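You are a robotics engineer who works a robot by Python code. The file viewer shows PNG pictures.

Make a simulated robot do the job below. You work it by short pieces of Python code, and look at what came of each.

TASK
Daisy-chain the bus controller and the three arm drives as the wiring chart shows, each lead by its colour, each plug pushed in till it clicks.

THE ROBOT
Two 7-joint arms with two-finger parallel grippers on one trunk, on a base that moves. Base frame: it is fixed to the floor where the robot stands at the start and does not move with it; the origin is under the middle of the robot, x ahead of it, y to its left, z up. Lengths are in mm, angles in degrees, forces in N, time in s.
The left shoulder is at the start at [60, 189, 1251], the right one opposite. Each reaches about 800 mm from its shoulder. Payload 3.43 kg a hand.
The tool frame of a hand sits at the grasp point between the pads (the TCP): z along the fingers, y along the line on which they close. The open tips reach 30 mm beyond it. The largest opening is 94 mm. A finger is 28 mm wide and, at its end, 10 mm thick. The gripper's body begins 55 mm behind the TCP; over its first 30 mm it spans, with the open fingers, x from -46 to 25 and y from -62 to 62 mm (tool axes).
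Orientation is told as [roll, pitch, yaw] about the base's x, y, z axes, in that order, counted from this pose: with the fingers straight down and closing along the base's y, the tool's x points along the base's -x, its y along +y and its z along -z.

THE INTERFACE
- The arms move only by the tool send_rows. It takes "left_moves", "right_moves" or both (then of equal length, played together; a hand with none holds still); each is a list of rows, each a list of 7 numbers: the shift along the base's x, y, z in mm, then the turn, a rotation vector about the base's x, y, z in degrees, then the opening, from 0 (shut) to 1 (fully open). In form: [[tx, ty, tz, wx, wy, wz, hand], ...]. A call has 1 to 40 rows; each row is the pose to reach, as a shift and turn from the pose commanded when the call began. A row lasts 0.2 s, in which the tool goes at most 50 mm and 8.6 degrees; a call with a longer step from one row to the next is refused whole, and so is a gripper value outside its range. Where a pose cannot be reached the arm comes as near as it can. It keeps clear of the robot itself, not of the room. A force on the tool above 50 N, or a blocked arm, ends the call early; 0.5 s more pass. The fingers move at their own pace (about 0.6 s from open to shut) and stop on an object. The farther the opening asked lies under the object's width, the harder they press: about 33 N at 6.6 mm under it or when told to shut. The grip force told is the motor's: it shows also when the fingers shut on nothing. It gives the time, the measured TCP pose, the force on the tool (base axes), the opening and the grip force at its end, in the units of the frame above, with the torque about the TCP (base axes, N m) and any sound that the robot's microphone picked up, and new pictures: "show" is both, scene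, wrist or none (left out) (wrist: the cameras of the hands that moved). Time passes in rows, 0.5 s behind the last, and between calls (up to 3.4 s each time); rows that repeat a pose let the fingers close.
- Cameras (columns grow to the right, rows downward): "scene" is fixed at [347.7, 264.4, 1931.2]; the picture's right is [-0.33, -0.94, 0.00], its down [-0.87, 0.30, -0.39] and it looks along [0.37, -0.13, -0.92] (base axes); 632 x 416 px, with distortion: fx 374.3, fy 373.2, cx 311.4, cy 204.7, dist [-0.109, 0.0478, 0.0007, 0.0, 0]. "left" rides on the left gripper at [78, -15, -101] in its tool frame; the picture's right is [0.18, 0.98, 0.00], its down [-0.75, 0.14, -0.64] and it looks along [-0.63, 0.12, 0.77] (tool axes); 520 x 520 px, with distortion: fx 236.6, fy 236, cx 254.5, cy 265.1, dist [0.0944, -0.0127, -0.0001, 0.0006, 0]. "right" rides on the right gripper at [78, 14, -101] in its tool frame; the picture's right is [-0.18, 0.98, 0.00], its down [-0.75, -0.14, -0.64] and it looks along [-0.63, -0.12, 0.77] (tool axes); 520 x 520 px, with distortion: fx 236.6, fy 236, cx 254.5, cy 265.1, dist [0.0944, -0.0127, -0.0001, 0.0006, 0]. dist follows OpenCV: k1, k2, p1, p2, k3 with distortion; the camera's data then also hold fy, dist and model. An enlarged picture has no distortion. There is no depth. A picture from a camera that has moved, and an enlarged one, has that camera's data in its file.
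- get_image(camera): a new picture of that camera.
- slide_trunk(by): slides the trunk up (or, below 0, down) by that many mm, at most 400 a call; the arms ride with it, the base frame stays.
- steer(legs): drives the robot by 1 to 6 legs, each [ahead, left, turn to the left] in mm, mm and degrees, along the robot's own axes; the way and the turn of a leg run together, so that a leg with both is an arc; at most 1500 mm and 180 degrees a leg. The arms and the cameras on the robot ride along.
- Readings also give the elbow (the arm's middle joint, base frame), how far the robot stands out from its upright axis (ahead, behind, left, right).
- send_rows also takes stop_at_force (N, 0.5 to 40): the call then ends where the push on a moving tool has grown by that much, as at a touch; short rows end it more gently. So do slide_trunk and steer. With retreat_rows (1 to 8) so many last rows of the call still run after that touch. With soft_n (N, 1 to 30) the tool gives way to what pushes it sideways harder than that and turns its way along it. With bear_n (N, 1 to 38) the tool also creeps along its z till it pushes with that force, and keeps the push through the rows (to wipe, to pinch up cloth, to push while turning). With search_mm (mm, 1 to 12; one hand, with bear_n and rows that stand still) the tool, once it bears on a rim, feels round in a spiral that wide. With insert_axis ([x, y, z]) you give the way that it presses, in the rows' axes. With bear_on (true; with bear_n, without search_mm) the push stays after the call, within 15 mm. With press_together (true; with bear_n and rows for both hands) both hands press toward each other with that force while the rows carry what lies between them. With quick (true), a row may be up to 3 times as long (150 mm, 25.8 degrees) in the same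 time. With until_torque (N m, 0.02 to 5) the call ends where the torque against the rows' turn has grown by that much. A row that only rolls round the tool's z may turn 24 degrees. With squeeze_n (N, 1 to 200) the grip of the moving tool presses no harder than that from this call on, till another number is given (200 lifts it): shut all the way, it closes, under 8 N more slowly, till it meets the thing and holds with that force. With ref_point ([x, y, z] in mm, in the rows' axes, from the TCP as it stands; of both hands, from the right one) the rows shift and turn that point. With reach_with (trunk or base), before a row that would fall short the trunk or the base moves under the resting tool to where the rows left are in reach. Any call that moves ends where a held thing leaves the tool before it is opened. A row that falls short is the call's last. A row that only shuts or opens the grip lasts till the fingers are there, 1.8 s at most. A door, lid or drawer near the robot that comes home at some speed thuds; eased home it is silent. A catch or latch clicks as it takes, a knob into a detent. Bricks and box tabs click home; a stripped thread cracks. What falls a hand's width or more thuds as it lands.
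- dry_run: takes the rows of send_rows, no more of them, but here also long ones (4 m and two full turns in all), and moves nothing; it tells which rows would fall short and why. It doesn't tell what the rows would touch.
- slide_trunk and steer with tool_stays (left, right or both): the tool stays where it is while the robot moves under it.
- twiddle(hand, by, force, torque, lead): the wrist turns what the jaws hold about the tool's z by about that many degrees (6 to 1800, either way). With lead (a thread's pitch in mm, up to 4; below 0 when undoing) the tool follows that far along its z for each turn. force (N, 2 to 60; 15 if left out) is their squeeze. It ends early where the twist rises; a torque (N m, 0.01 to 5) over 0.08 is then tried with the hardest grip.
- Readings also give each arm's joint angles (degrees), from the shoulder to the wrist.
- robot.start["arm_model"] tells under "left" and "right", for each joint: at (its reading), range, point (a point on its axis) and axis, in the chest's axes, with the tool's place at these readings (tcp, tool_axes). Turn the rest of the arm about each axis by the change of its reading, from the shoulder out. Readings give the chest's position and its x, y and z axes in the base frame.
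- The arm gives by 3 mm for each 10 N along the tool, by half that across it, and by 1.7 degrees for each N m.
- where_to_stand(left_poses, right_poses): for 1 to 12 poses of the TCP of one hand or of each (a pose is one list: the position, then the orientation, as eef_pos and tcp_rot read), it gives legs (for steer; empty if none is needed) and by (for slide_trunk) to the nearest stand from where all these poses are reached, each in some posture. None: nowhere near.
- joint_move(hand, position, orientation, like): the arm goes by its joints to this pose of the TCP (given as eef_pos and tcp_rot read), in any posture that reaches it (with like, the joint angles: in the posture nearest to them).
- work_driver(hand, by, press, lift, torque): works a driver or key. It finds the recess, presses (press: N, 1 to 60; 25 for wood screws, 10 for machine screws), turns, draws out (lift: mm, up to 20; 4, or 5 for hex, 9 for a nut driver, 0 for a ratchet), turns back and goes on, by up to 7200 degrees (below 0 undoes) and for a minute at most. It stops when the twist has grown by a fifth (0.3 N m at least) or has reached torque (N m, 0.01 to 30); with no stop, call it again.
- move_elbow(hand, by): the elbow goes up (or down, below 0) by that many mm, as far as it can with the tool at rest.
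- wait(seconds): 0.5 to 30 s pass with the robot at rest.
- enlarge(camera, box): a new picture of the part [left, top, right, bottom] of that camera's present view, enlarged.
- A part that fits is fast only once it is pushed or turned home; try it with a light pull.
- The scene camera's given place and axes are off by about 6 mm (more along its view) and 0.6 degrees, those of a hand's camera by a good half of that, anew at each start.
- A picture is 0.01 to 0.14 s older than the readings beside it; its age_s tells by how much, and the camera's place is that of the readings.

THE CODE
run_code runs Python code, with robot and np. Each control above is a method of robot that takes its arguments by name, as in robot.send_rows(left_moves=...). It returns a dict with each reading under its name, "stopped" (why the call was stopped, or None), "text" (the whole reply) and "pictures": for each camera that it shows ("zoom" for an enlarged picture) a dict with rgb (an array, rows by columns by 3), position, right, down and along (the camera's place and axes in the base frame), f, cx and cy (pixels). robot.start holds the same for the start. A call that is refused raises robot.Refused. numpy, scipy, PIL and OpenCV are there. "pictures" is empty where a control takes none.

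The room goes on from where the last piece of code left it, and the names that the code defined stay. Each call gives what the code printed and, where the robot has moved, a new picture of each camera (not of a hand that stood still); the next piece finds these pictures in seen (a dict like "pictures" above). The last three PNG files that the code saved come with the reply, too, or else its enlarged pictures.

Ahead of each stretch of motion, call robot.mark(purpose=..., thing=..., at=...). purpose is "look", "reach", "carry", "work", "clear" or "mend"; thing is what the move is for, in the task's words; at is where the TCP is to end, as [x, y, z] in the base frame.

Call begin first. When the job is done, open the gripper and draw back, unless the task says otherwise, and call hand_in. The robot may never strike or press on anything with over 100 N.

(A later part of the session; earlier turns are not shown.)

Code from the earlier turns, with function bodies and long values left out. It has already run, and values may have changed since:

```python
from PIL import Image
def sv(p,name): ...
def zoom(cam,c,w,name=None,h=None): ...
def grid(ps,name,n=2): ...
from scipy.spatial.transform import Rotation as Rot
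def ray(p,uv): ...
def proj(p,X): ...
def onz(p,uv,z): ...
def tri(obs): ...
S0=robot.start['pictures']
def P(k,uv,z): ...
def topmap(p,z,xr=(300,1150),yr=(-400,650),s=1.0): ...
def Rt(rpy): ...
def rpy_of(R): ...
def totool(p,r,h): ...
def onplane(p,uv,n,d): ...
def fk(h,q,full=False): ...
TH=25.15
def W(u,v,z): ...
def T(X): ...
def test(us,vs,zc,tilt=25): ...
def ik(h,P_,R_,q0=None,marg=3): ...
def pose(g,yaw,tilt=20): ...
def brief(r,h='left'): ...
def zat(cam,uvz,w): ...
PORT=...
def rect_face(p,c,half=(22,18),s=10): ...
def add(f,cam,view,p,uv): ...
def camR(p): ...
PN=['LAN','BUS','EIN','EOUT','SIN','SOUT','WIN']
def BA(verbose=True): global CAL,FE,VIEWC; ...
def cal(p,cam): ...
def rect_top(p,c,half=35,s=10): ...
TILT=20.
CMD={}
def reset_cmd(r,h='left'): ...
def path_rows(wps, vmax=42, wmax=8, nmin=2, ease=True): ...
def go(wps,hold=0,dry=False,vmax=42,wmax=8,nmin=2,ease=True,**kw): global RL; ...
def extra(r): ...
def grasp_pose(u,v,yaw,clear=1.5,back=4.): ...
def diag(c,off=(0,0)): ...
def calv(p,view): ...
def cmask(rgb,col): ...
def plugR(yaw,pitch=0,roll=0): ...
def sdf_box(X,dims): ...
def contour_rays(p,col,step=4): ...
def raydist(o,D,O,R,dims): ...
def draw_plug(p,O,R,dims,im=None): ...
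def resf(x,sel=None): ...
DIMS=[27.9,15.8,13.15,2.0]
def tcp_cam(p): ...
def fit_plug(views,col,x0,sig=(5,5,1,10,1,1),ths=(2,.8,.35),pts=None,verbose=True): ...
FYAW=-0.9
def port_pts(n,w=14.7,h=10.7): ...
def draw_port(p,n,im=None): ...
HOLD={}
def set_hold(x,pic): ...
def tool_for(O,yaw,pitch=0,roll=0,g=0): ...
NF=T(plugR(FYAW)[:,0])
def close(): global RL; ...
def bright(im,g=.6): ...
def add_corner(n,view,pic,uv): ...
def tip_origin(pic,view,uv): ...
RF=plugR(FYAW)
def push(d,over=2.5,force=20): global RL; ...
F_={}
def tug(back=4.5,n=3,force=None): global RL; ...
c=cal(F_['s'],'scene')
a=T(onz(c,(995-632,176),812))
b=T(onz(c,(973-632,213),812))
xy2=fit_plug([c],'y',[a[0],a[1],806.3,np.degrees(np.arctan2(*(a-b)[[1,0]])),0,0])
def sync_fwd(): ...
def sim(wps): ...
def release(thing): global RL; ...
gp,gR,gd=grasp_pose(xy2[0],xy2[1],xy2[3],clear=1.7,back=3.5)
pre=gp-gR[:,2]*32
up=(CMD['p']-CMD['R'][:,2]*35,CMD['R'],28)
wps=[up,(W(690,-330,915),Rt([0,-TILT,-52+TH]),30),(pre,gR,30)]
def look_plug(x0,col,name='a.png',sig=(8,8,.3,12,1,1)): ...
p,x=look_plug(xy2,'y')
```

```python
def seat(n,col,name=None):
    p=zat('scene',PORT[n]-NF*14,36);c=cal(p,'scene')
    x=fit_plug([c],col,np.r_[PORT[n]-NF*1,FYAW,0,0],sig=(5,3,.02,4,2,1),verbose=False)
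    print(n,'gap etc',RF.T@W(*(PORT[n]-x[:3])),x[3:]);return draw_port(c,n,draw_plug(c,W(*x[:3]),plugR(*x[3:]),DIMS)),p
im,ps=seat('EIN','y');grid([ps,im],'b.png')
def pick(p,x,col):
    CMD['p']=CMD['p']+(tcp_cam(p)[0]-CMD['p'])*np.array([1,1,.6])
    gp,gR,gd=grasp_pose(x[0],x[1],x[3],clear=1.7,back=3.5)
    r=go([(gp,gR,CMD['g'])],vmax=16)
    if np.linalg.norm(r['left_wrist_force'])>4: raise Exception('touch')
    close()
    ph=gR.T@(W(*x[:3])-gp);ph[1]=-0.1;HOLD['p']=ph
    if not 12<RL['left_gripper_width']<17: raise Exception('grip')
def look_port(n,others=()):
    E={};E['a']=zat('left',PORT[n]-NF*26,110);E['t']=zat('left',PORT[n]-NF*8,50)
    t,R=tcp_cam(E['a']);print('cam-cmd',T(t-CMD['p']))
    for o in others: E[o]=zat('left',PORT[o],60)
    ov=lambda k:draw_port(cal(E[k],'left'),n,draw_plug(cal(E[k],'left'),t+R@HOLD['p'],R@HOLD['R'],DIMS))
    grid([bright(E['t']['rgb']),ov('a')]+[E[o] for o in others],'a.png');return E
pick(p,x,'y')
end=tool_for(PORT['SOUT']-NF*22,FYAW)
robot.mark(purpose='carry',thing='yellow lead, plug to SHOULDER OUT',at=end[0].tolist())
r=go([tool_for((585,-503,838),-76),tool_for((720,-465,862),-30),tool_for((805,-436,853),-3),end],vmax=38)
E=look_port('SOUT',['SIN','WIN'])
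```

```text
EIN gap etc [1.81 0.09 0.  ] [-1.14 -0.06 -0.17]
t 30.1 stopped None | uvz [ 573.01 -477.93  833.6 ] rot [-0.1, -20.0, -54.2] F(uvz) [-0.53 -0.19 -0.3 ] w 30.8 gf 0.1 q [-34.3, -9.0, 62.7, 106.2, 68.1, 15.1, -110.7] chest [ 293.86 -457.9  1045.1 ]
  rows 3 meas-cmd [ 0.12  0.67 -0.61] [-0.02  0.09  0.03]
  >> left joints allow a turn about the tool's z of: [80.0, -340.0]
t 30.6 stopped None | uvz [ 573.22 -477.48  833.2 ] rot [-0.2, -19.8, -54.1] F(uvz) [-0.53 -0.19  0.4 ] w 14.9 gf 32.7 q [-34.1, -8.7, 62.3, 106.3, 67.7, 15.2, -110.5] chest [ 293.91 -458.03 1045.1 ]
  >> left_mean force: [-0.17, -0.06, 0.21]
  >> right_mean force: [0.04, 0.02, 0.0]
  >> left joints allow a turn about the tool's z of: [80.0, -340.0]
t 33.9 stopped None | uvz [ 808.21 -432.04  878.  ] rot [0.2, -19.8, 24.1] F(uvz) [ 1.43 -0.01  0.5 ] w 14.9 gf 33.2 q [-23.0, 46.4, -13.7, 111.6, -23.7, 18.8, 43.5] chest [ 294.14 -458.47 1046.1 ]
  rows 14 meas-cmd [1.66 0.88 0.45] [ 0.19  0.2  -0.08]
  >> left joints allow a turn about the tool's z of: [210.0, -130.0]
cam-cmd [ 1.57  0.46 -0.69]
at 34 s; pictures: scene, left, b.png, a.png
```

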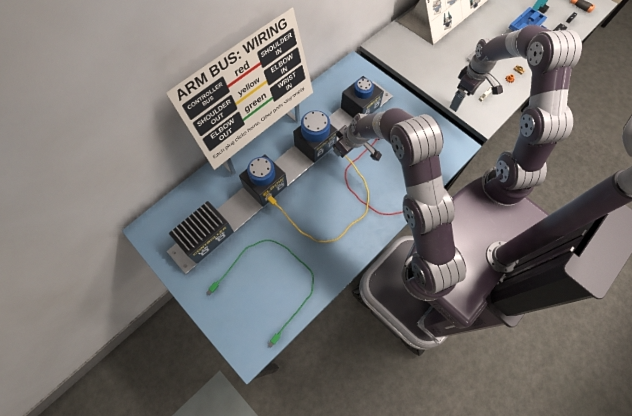

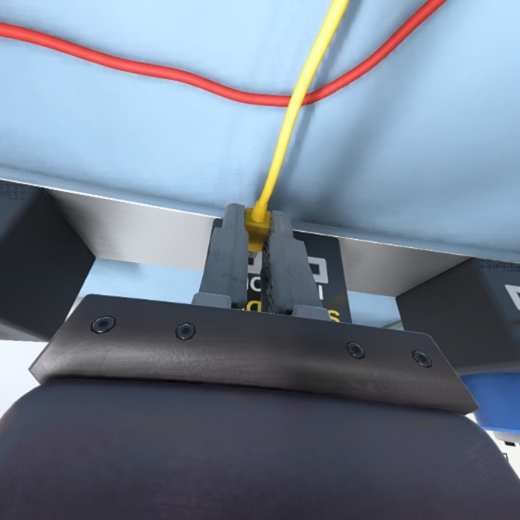

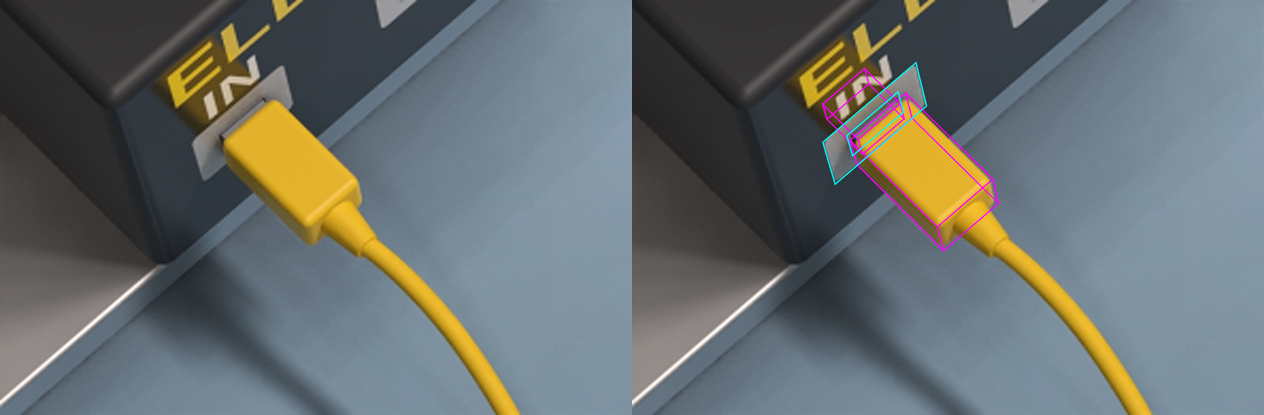

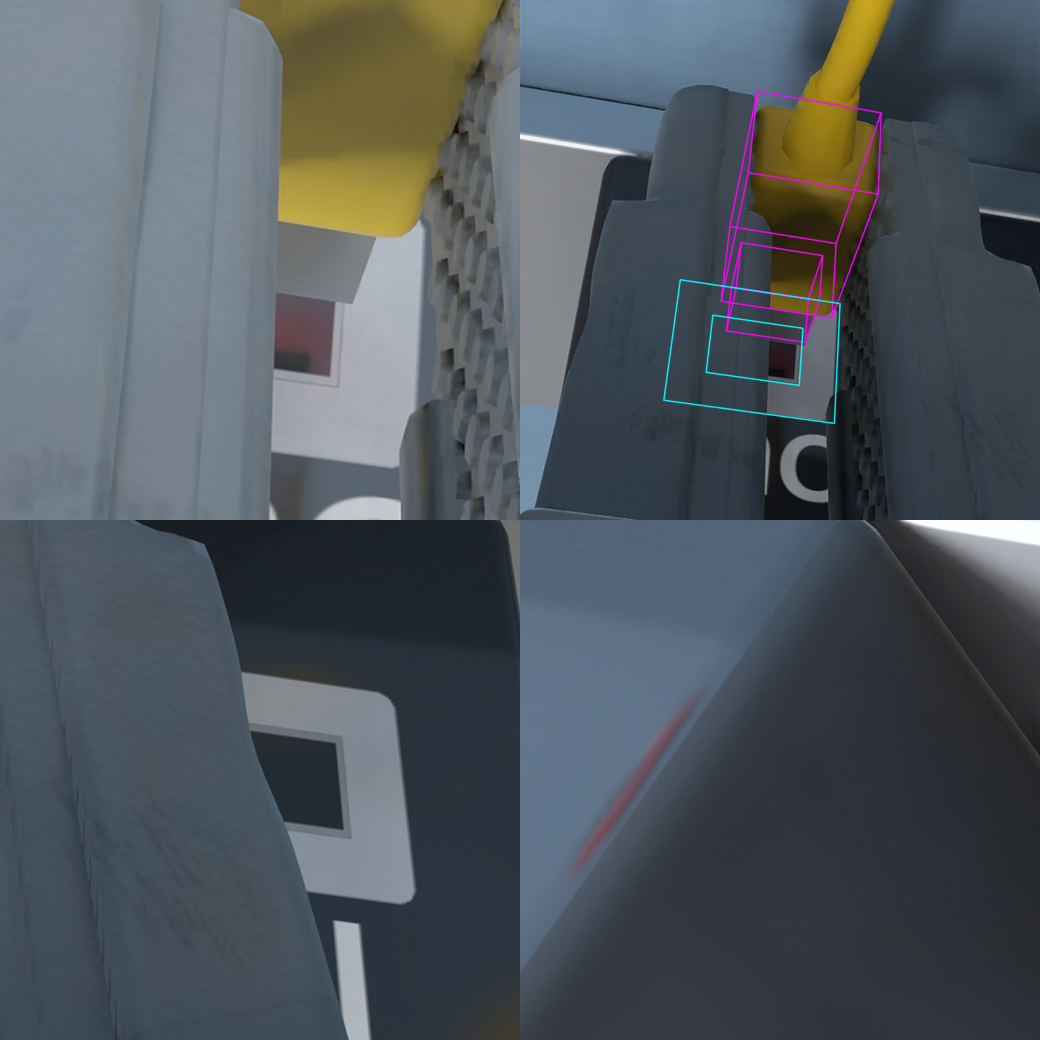

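```python
add_corner('SOUT','L5',E['t'],(339,387));add_corner('SIN','L5',E['SIN'],(351,318.5))
BA(False)
for n in PN: PORT[n]=FE[n].copy()
print(VIEWC['L5'],PORT['SOUT'])
O=tip_origin(E['t'],'L5',(353,304));d=RF.T@W(*(PORT['SOUT']-O));print(d)
assert abs(d[1])<3 and abs(d[2])<3
robot.mark(purpose='work',thing='yellow lead, push plug into SHOULDER OUT',at=(CMD['p']+RF@d).tolist())
r=push(d,over=3.5)
F_['a2']=zat('left',PORT['SOUT'],45);sv(dict(rgb=bright(F_['a2']['rgb'])),'a.png')
```

```text
[-0.28  0.07  0.21  0.   -0.    0.01] [ 855.1  -433.74  849.44]
tip corr [0.41 0.04 0.66] plug rpy [ 0.21  0.35 -0.96] tcp-cmd [ 1.35  0.64 -0.47]
[20.52 -0.72 -0.08]
t 36.5 stopped None | uvz [ 824.96 -433.06  877.3 ] rot [0.4, -19.1, 24.2] F(uvz) [-11.38   0.7    2.4 ] w 14.8 gf 33.1 q [-22.1, 49.4, -14.3, 105.9, -18.9, 22.3, 37.7] chest [ 292.53 -458.38 1045.9 ]
moved [18.41  0.16 -0.25] torque [-0.01  0.29 -0.01]
  >> left joints allow a turn about the tool's z of: [210.0, -130.0]
at 37 s; pictures: scene, left, a.png
```

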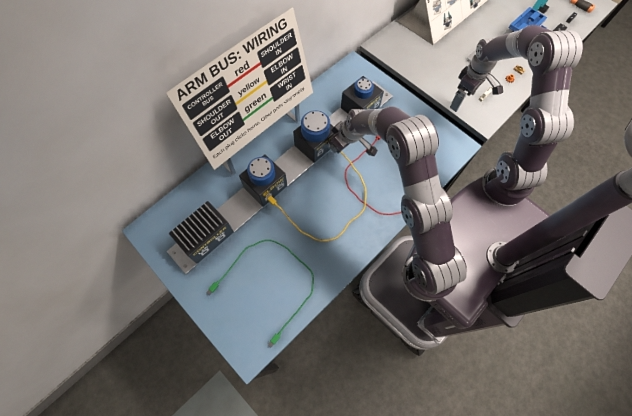

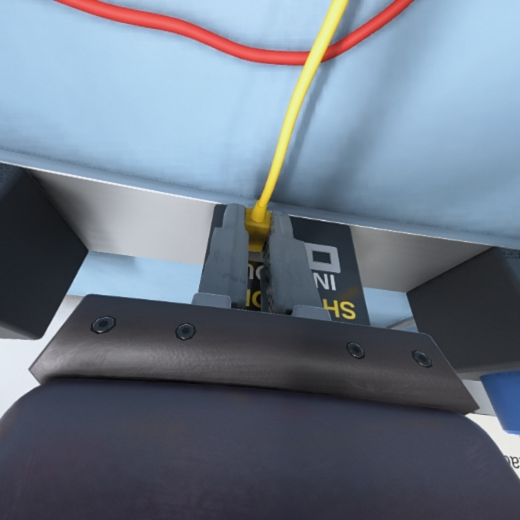

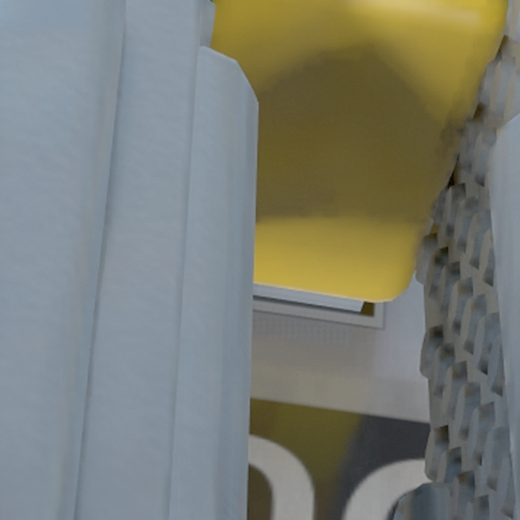

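```python
r=tug(-3.5,3,12)
F_['a2']=zat('left',PORT['SOUT'],45);sv(dict(rgb=bright(F_['a2']['rgb'])),'a.png')
```

```text
t 37.4 stopped None | uvz [ 829.37 -433.8   878.  ] rot [0.4, -19.0, 24.4] F(uvz) [-11.41   1.82   1.9 ] w 14.8 gf 33.2 q [-21.9, 49.9, -14.4, 104.9, -18.3, 22.9, 36.9] chest [ 292.53 -458.38 1045.9 ]
moved [ 4.41 -0.67  0.7 ] meas-cmd [-4.7   0.21  0.53] torque [0.06 0.27 0.07]
  >> left joints allow a turn about the tool's z of: [210.0, -130.0]
  >> heard: snap
at 37 s; pictures: scene, left, a.png
```

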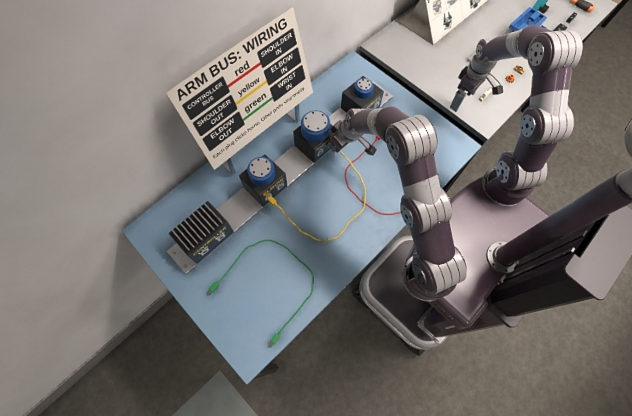

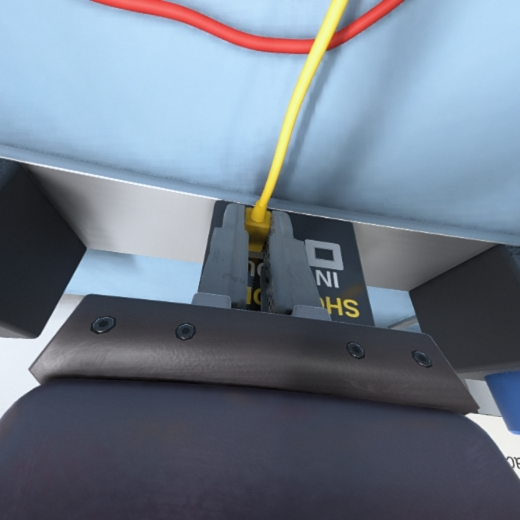

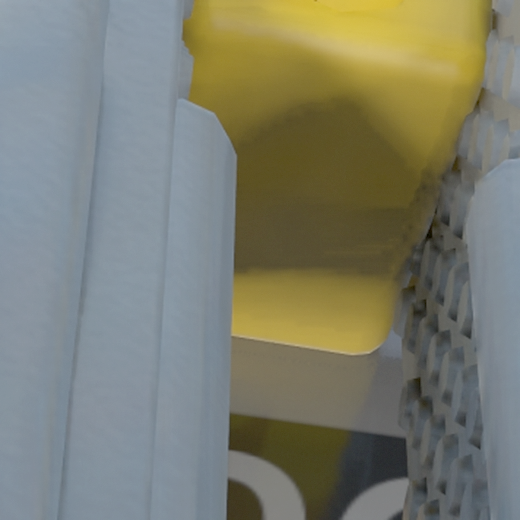

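```python
robot.mark(purpose='work',thing='yellow lead, light pull at SHOULDER OUT',at=(CMD['p']-RF[:,0]*8).tolist())
r=tug(8,4,15)
F_['b2']=zat('left',PORT['SOUT'],45)
ps=zat('scene',(775,-590,805),60);c=cal(ps,'scene')
xr1=fit_plug([c],'r',[774.5,-609.5,806.3,-92,0,0])
pr_=zat('right',(775,-600,805),70);cr=cal(pr_,'right')
grid([bright(F_['b2']['rgb']),draw_plug(c,W(*xr1[:3]),plugR(*xr1[3:]),DIMS),draw_plug(cr,W(*xr1[:3]),plugR(*xr1[3:]),DIMS)],'a.png')
```

```text
t 38.5 stopped None | uvz [ 828.96 -433.72  877.5 ] rot [0.2, -20.1, 24.3] F(uvz) [ 4.85  0.93 -0.2 ] w 14.8 gf 33.5 q [-22.1, 48.9, -14.1, 106.6, -20.7, 20.9, 39.5] chest [ 296.81 -457.96 1045.  ]
moved [-0.41  0.07 -0.5 ] meas-cmd [2.9  0.28 0.03] torque [ 0.04 -0.15  0.06]
  >> left joints allow a turn about the tool's z of: [210.0, -130.0]
plug [ 775.33 -609.15  806.29  -84.85   -0.02    0.08] [13] rms 0.153
at 39 s; pictures: scene, a.png
```

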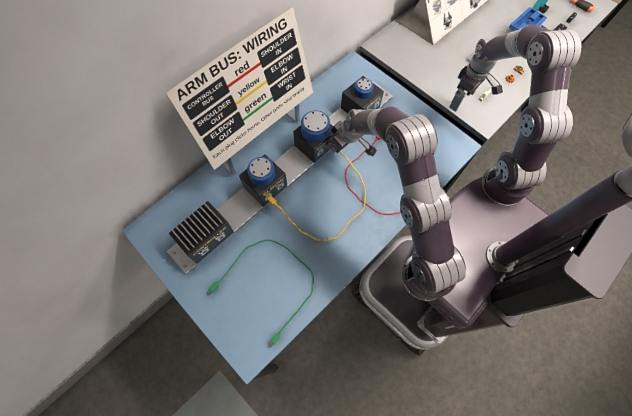

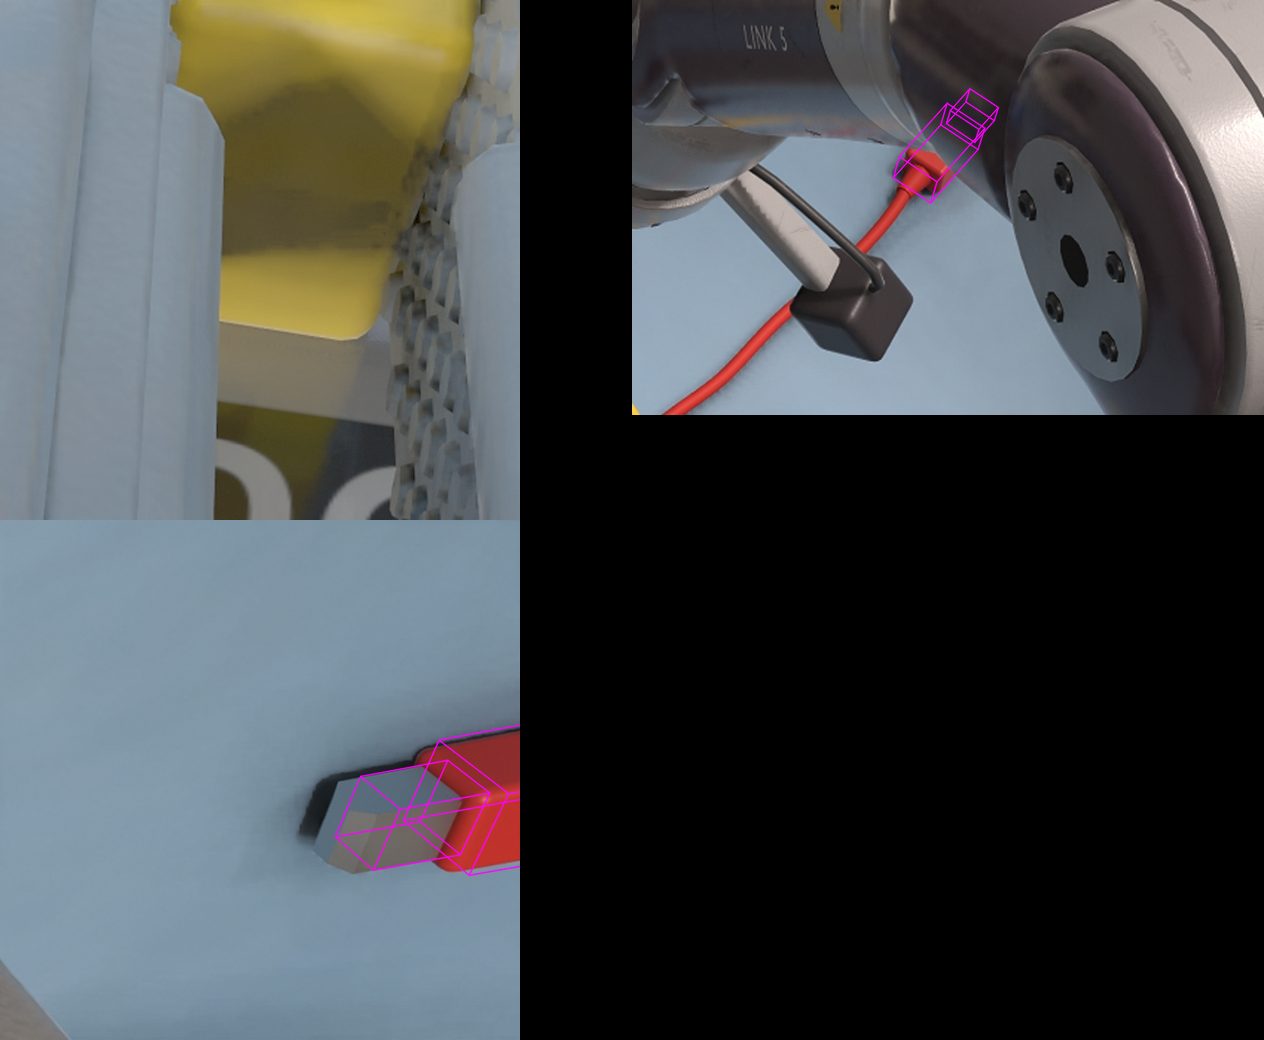

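```python
gp,gR,gd=grasp_pose(775.5,-610.5,-86,clear=1.7,back=3.5)
pre=gp-gR[:,2]*32
up=(CMD['p']-CMD['R'][:,2]*35,CMD['R'],28)
wps=[up,(W(782,-510,905),Rt([0,-TILT,-48+TH]),30),(pre,gR,30)]
release('yellow lead, plug in SHOULDER OUT')
robot.mark(purpose='reach',thing='red lead, first plug',at=gp.tolist())
r=go(wps)
p,x=look_plug(xr1,'r')
sv(zoom('scene',(325,200),270),'b.png')
```

```text
t 40.6 stopped None | uvz [ 829.15 -432.15  876.8 ] rot [0.3, -20.0, 24.2] F(uvz) [ 0.59 -0.39  0.7 ] w 27.7 gf 0.1 q [-22.1, 49.0, -14.0, 106.4, -20.7, 21.2, 39.4] chest [ 295.01 -459.21 1045.7 ]
  >> left_mean force: [-0.22, 0.06, 0.07]
  >> right_mean force: [-0.13, -0.01, -0.06]
  >> left joints allow a turn about the tool's z of: [210.0, -130.0]
t 44.3 stopped None | uvz [ 772.38 -571.87  863.8 ] rot [-0.1, -19.9, -60.8] F(uvz) [-0.28  0.57  0.9 ] w 30.4 gf 0.0 q [-29.5, 55.0, -12.2, 93.7, 29.0, 35.7, -79.2] chest [ 295.06 -459.57 1045.7 ]
  rows 17 meas-cmd [-0.51  1.33 -0.48] [0.09 0.1  0.02]
  >> left joints allow a turn about the tool's z of: [90.0, -250.0]
cam-cmd [0.11 0.11 0.07]
plug [ 775.01 -614.35  806.26  -84.59    0.1     0.02] [134] rms 0.097
at 44 s; pictures: scene, left, a.png, b.png
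```

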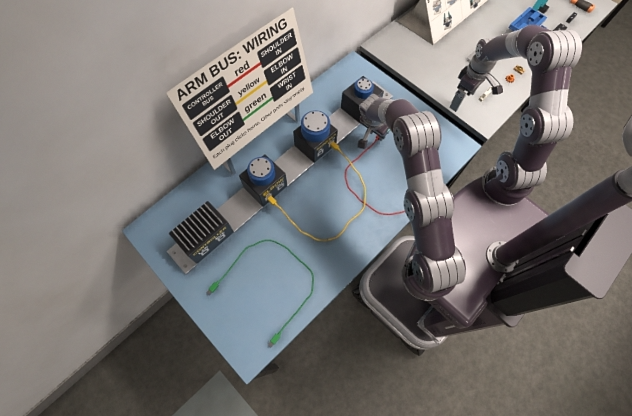

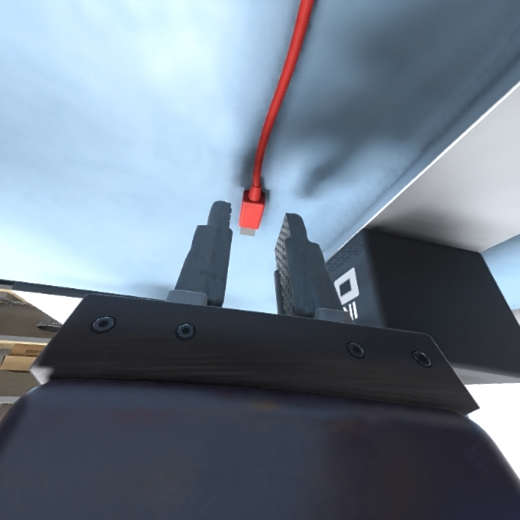

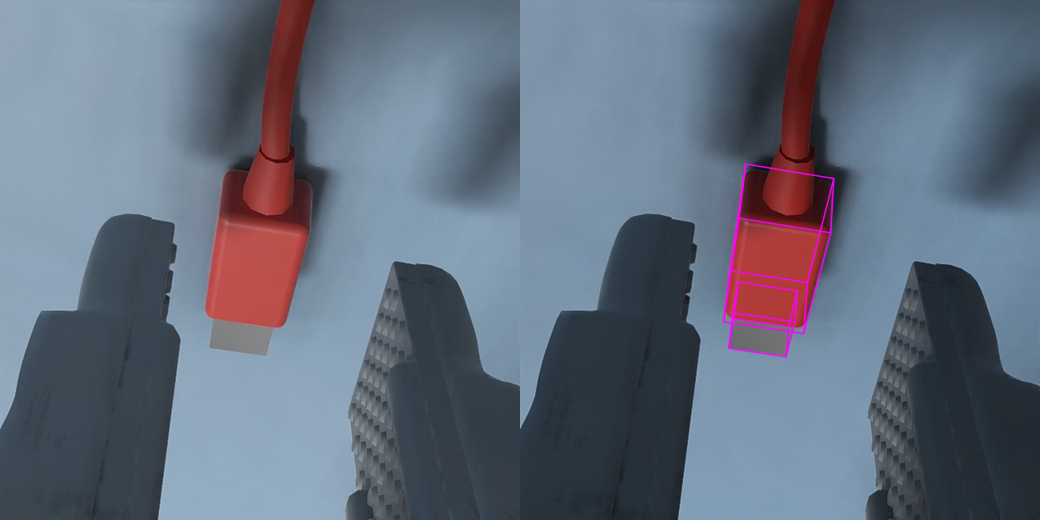

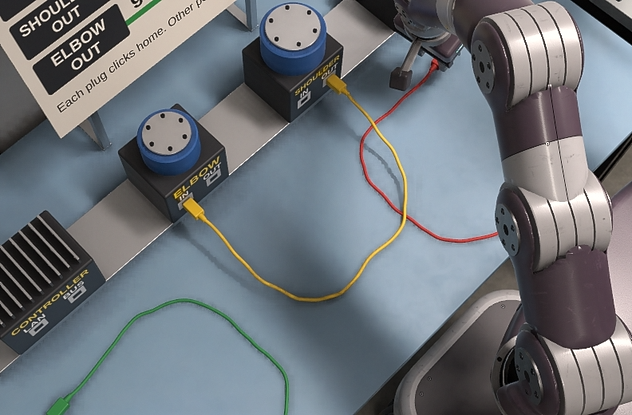

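```python
G={};G['WIN']=zat('left',PORT['WIN'],55);G['full']=p
im,ps=seat('SOUT','y');grid([G['WIN'],im],'b.png')
pick(p,x,'r')
end=tool_for(PORT['BUS']-NF*22,FYAW)
wps=[tool_for((778,-616,850),-76),tool_for((785,-570,950),-35),tool_for((785,-380,965),-8),tool_for((790,-100,915),0),tool_for((808,36,858),0),end]
sim(wps);go(wps,dry=True)
```

```text
SOUT gap etc [-0.58  0.1  -0.  ] [-0.65 -0.31  0.22]
t 45.6 stopped None | uvz [ 771.41 -586.66  834.4 ] rot [-0.1, -19.8, -59.3] F(uvz) [ 0.83  0.83 -0.3 ] w 30.4 gf 0.0 q [-31.2, 58.7, -10.9, 91.4, 30.7, 32.3, -78.2] chest [ 295.02 -459.66 1045.7 ]
  rows 4 meas-cmd [-1.11  1.36  0.19] [0.19 0.11 0.11]
  >> left joints allow a turn about the tool's z of: [90.0, -250.0]
t 46.1 stopped None | uvz [ 772.12 -586.55  832.6 ] rot [-0.2, -19.8, -59.3] F(uvz) [-0.16 -0.81  0.8 ] w 14.7 gf 32.6 q [-31.1, 58.8, -10.9, 91.2, 30.5, 32.5, -78.0] chest [ 294.97 -459.52 1045.7 ]
  >> left_mean force: [0.05, -0.11, 0.07]
  >> right_mean force: [0.16, 0.03, 0.69]
  >> left joints allow a turn about the tool's z of: [90.0, -250.0]
0 [-31.  58. -11.  92.  30.  33. -75.] 0.0
2 [-33.  51. -13.  95.  22.  33. -54.] 0.0
4 [-34.  44. -14.  99.  13.  33. -30.] 0.0
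6 [-35.  39. -15. 103.   3.  33.  -7.] 0.0
8 [-33.  34. -15. 109.  -5.  32.  11.] 0.0
10 [-23.  27. -14. 118.  -7.  30.  17.] 0.0
12 [-11.  23. -13. 124.  -4.  27.   8.] 0.0
14 [  1.  22. -13. 126.   4.  25.  -8.] 0.0
16 [ 14.  25. -12. 124.  13.  23. -26.] 0.0
18 [ 25.  31. -11. 119.  21.  24. -43.] 0.0
20 [ 34.  41. -12. 109.  25.  28. -55.] 0.0
22 [ 40.  52. -13.  95.  25.  32. -60.] 0.0
24 [ 39.  58. -14.  86.  22.  36. -56.] 0.0
25 every row is in reach
at 46 s; pictures: scene, left, b.png
```

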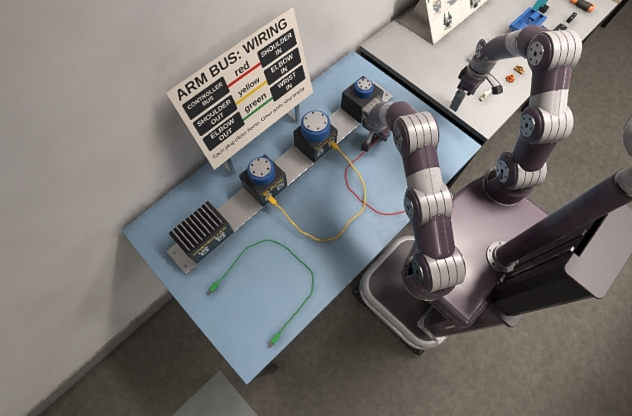

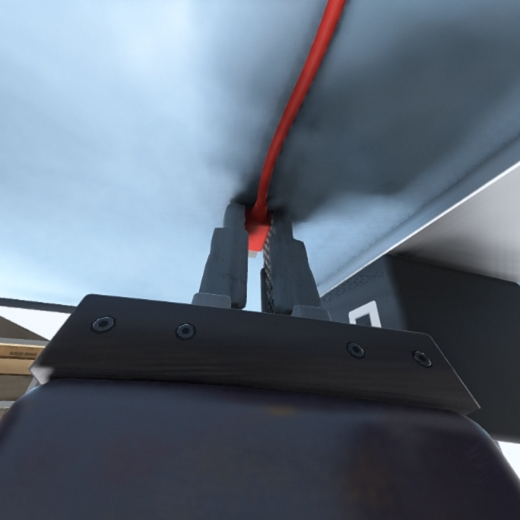

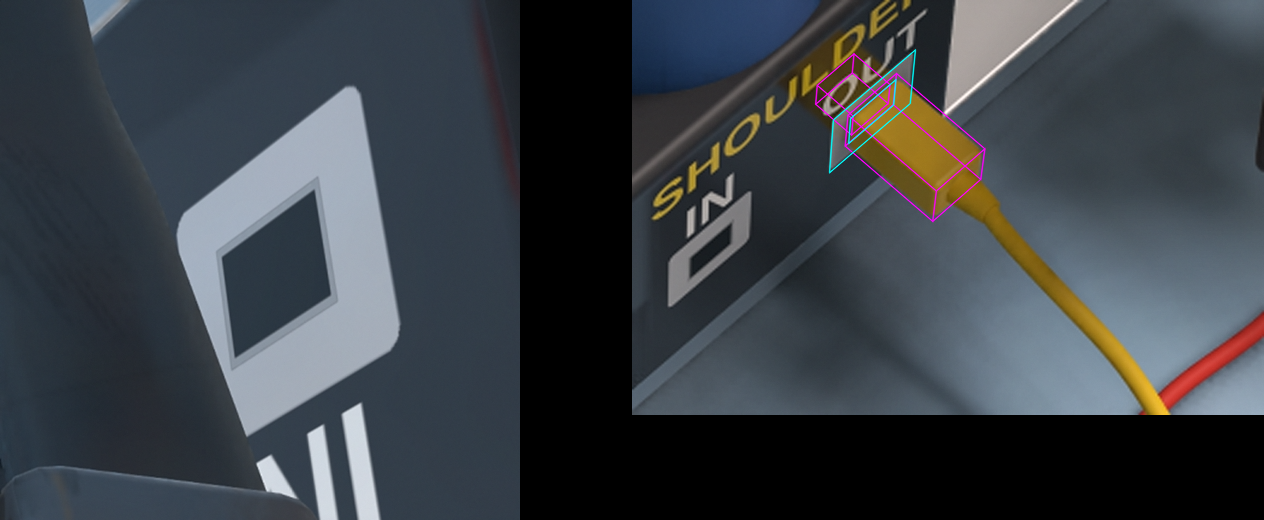

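```python
add('WIN','left','L6',G['WIN'],diag([(319,177),(338,300),(231,370),(216,253)]))
robot.mark(purpose='carry',thing='red lead, plug to CONTROLLER BUS',at=end[0].tolist())
r=go(wps,vmax=38)
E=look_port('BUS',['LAN','EIN'])
sv(zoom('scene',(325,200),270),'b.png')
```

```text
t 52.6 stopped None | uvz [813.57  40.81 878.1 ] rot [0.0, -19.9, 24.5] F(uvz) [-0.3  -0.63 -0.7 ] w 14.7 gf 33.2 q [38.6, 53.7, -5.5, 82.1, 21.6, 35.9, -55.3] chest [ 294.91 -457.06 1046.4 ]
  rows 27 meas-cmd [-0.69 -0.42  0.72] [0.   0.1  0.25]
  >> left joints allow a turn about the tool's z of: [110.0, -220.0]
cam-cmd [0.09 0.9  0.55]
at 53 s; pictures: scene, left, a.png, b.png
```

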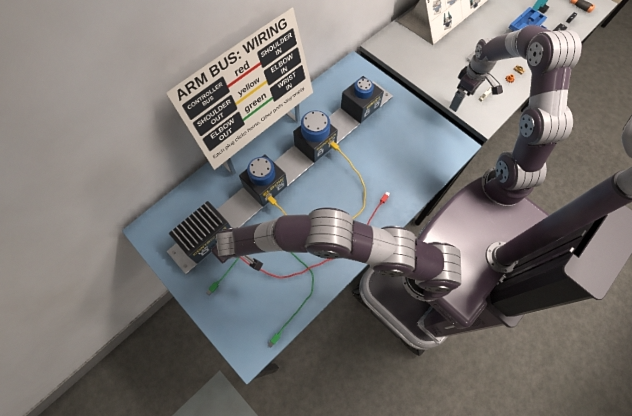

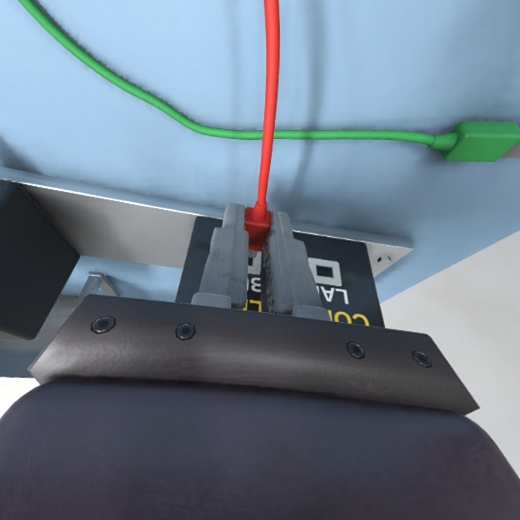

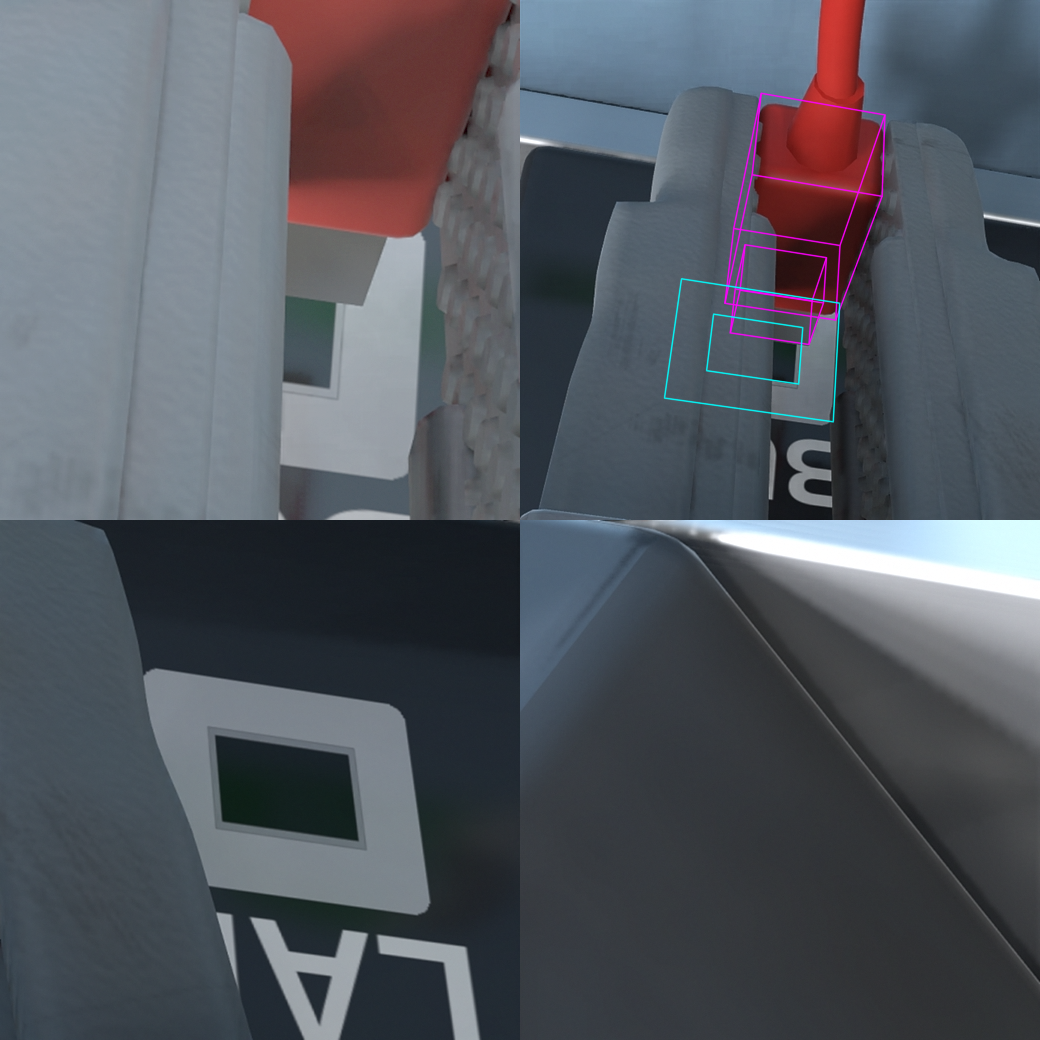

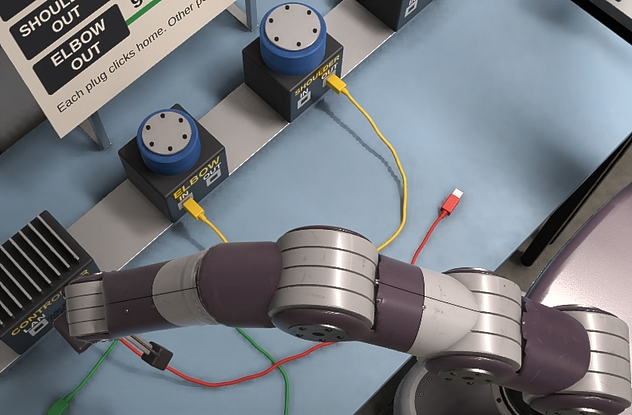

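```python
add_corner('BUS','L7',E['t'],(338,398));add('LAN','left','L7',E['LAN'],diag([(207,727),(355,748),(366,850),(216,828)],(0,520)))
def insert(n,view,uv,name):
    BA(False)
    for k in PN: PORT[k]=FE[k].copy()
    print(VIEWC[view],PORT[n])
    O=tip_origin(E['t'],view,uv);d=RF.T@W(*(PORT[n]-O));print('offset',d)
    assert abs(d[1])<3.5 and abs(d[2])<3
    robot.mark(purpose='work',thing=name,at=(CMD['p']+RF@d).tolist())
    r=push(d,over=6.5,force=22)
    a=zat('left',PORT[n],45);ims=[bright(a['rgb'])]
    if 'snap' in r['text'] and r['stopped'] is None:
        f=-T(r['left_wrist_force'])[0];back=float(np.clip(3.2+f*.42,5,10))
        robot.mark(purpose='work',thing=name+', light pull',at=(CMD['p']-RF[:,0]*back).tolist())
        tug(back,4,float(f+4));ims.append(bright(zat('left',PORT[n],45)['rgb']))
    grid(ims,'a.png')
grid([seat('EIN','y')[1],seat('SOUT','y')[1]],'b.png')
insert('BUS','L7',(362,306),'red lead, push plug into CONTROLLER BUS')
def find_scene(col,px_front,px_rear):
    c0=cal(S0['scene'],'scene');a=T(onz(c0,px_front,810));b=T(onz(c0,px_rear,810));x0=np.r_[a[:2],806.3,np.degrees(np.arctan2(*(a-b)[[1,0]])),0,0]
    c=cal(zat('scene',(a+b)/2,45),'scene');uv,D_=contour_rays(c,col,4);best=[]
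    for a in np.arange(-8,8.1,2):
        for b in np.arange(-8,8.1,2):
            for y in(-16,-8,0,8,16):
                xx=x0+[a,b,0,y,0,0];e=raydist(c['position'],D_,W(*xx[:3]),plugR(*xx[3:]),DIMS);best.append((np.minimum(np.abs(e),2).sum(),tuple(xx)))
    x=fit_plug([c],col,min(best)[1],sig=(8,8,.1,12,1,1));Image.fromarray(draw_plug(c,W(*x[:3]),plugR(*x[3:]),DIMS)).save('c.png');return x
xr2=find_scene('r',(386.5,195.5),(382.5,202.5))
```

```text
EIN gap etc [1.8  0.12 0.  ] [-1.13 -0.15 -0.17]
SOUT gap etc [-0.55  0.06 -0.  ] [-0.77  0.1   0.14]
[ 0.13 -0.21 -0.55 -0.02  0.01 -0.  ] [862.28  40.02 850.  ]
tip corr [ 0.23 -0.05  0.35] plug rpy [ 0.04  0.19 -0.74] tcp-cmd [ 0.12  0.66 -0.01]
offset [21.34 -1.07  0.32]
t 55.7 stopped None | uvz [836.7   40.89 875.1 ] rot [-0.1, -19.0, 24.6] F(uvz) [-13.38   0.21   0.8 ] w 14.7 gf 33.0 q [36.6, 58.3, -7.1, 74.7, 18.1, 40.1, -49.7] chest [ 291.58 -456.39 1045.5 ]
moved [22.44  0.01 -2.28] torque [0.01 0.33 0.09]
  >> left joints allow a turn about the tool's z of: [120.0, -220.0]
  >> heard: snap
t 56.7 stopped None | uvz [836.3   40.74 874.6 ] rot [0.1, -20.1, 24.3] F(uvz) [ 4.52 -0.25 -1.2 ] w 14.7 gf 33.1 q [37.0, 56.9, -6.5, 76.8, 19.8, 38.1, -51.7] chest [ 295.07 -456.48 1046.3 ]
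moved [-0.4  -0.15 -0.5 ] meas-cmd [ 3.02  0.92 -3.1 ] torque [ 0.02 -0.08  0.02]
  >> left joints allow a turn about the tool's z of: [120.0, -220.0]
plug [ 608.69 -427.16  806.3   -82.28    0.07    0.54] [115] rms 0.085
at 57 s; pictures: scene, left, b.png, a.png, c.png
```

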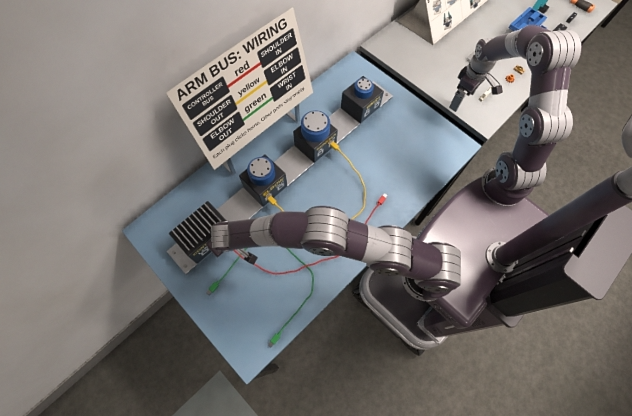

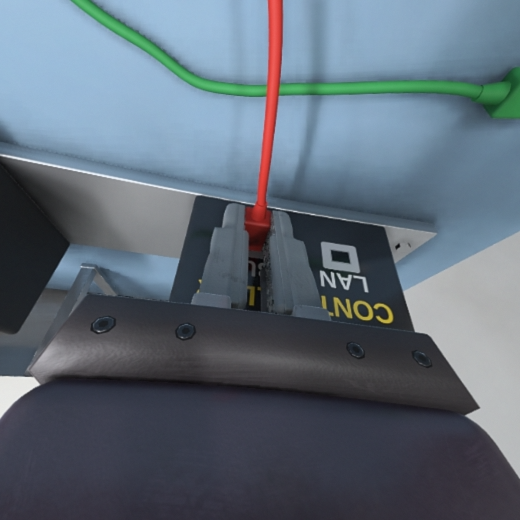

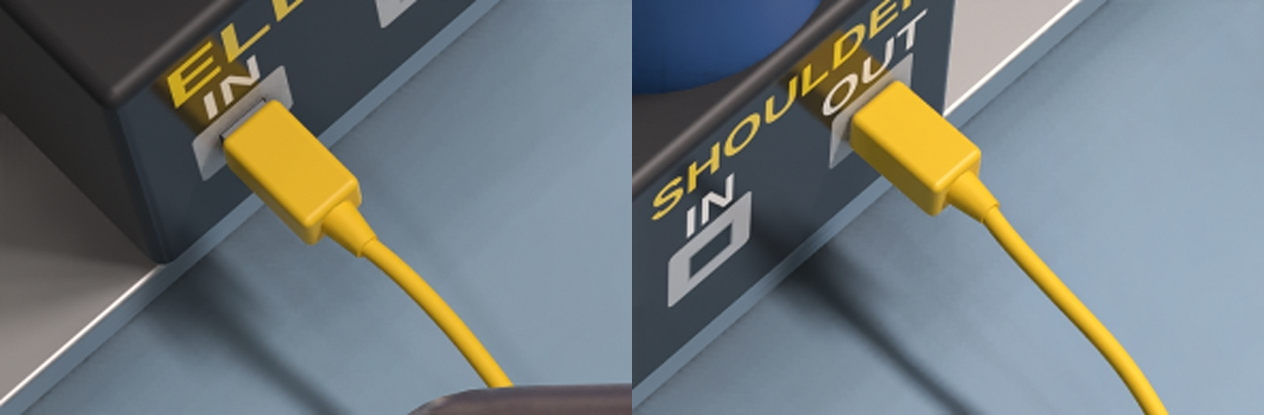

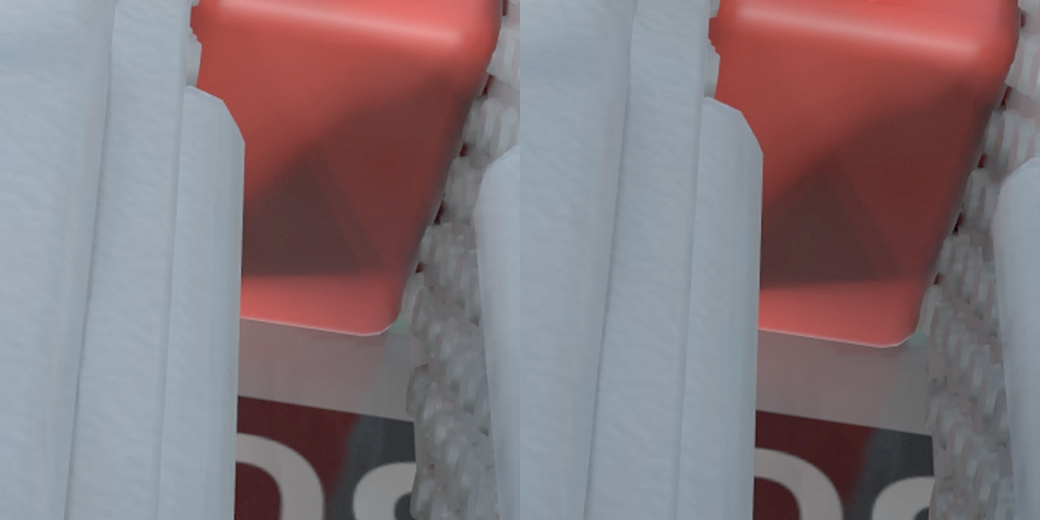

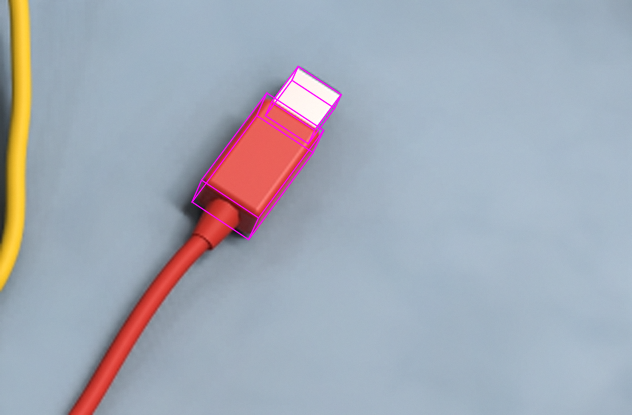

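```python
up=(CMD['p']-CMD['R'][:,2]*35,CMD['R'],28)
tg=tool_for(PORT['EIN']-NF*2.2,FYAW,g=28)
release('red lead, plug in CONTROLLER BUS')
robot.mark(purpose='mend',thing='yellow lead, press plug fully home in ELBOW IN',at=tg[0].tolist())
r=go([up,(tg[0]-tg[1][:,2]*38,tg[1],28),(tg[0]-tg[1][:,2]*19,tg[1],28),tg],vmax=30)
E={};E['a']=zat('left',PORT['EIN']-NF*12,110);E['t']=zat('left',PORT['EIN'],45)
t,R=tcp_cam(E['a']);print('cam-cmd',T(t-CMD['p']))
grid([bright(E['t']['rgb']),draw_plug(cal(E['a'],'left'),t+R@HOLD['p'],R@HOLD['R'],DIMS)],'a.png')
```

```text
t 58.1 stopped None | uvz [836.47  40.88 876.9 ] rot [0.1, -19.9, 24.5] F(uvz) [ 0.19 -0.53 -0.4 ] w 27.8 gf 0.2 q [36.9, 57.1, -6.5, 76.4, 19.6, 38.5, -51.5] chest [ 295.08 -456.7  1046.1 ]
  >> left_mean force: [0.52, -0.07, -0.68]
  >> right_mean force: [-0.03, -0.05, 0.02]
  >> left joints allow a turn about the tool's z of: [120.0, -220.0]
t 61.0 stopped None | uvz [ 829.74 -150.17  876.5 ] rot [0.1, -19.9, 24.4] F(uvz) [-0.2 -0.9  0.7] w 27.8 gf 0.1 q [16.3, 39.3, 2.1, 101.4, 17.9, 18.9, -33.2] chest [ 295.54 -457.14 1045.4 ]
  rows 13 meas-cmd [-0.87  1.09 -1.44] [0.1  0.1  0.18]
  >> left joints allow a turn about the tool's z of: [140.0, -200.0]
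cam-cmd [ 0.26  0.98 -1.18]
at 61 s; pictures: scene, left, a.png
```

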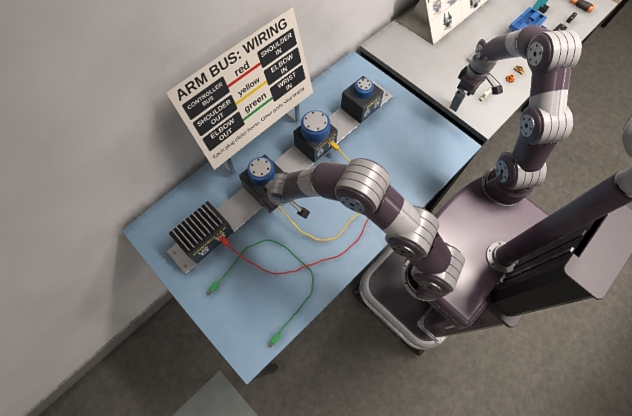

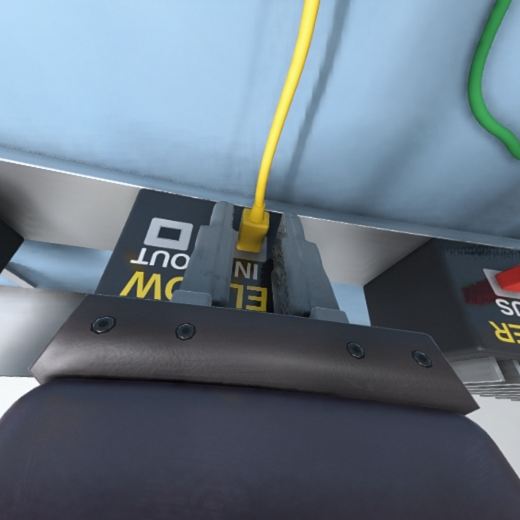

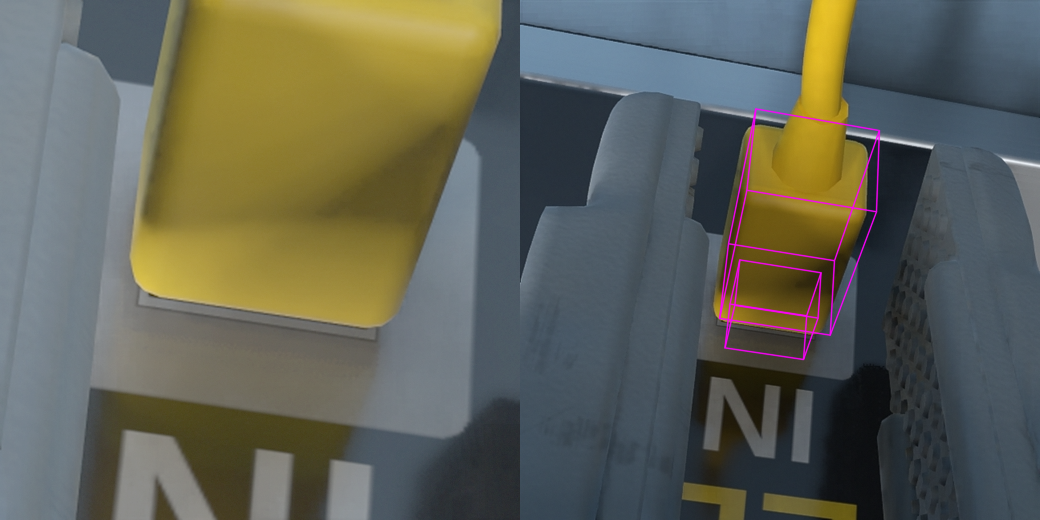

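```python
sh=RF@[0,-1.1,0]
r=robot.send_rows(left_moves=[[float(a) for a in np.r_[sh,0,0,0,0]]]*2);CMD['p']=CMD['p']+sh;CMD['g']=0;RL=r;brief(r)
assert 12<r['left_gripper_width']<17
r=tug(-8.5,5,20)
a=zat('left',PORT['EIN'],45)
f=-T(r['left_wrist_force'])[0];ims=[bright(a['rgb'])]
grid(ims+[seat('BUS','r')[1]],'a.png')
```

```text
t 61.4 stopped None | uvz [ 830.89 -151.48  877.5 ] rot [0.2, -19.8, 24.5] F(uvz) [-0.15  0.62 -0.9 ] w 14.9 gf 33.0 q [16.2, 39.3, 2.0, 101.3, 17.4, 19.0, -32.5] chest [ 295.67 -457.09 1045.4 ]
t 62.7 stopped None | uvz [ 833.43 -150.79  877.3 ] rot [0.0, -19.0, 24.5] F(uvz) [-14.08   1.31   1.7 ] w 14.8 gf 33.1 q [15.8, 40.6, 1.4, 99.6, 15.0, 20.9, -29.7] chest [ 292.11 -457.63 1045.5 ]
moved [ 2.52  0.73 -0.2 ] meas-cmd [-5.7   1.61 -0.64] torque [0.05 0.32 0.04]
  >> left joints allow a turn about the tool's z of: [140.0, -200.0]
BUS gap etc [-0.16  0.02 -0.  ] [-0.69  0.01  0.27]
at 63 s; pictures: scene, left, a.png
```

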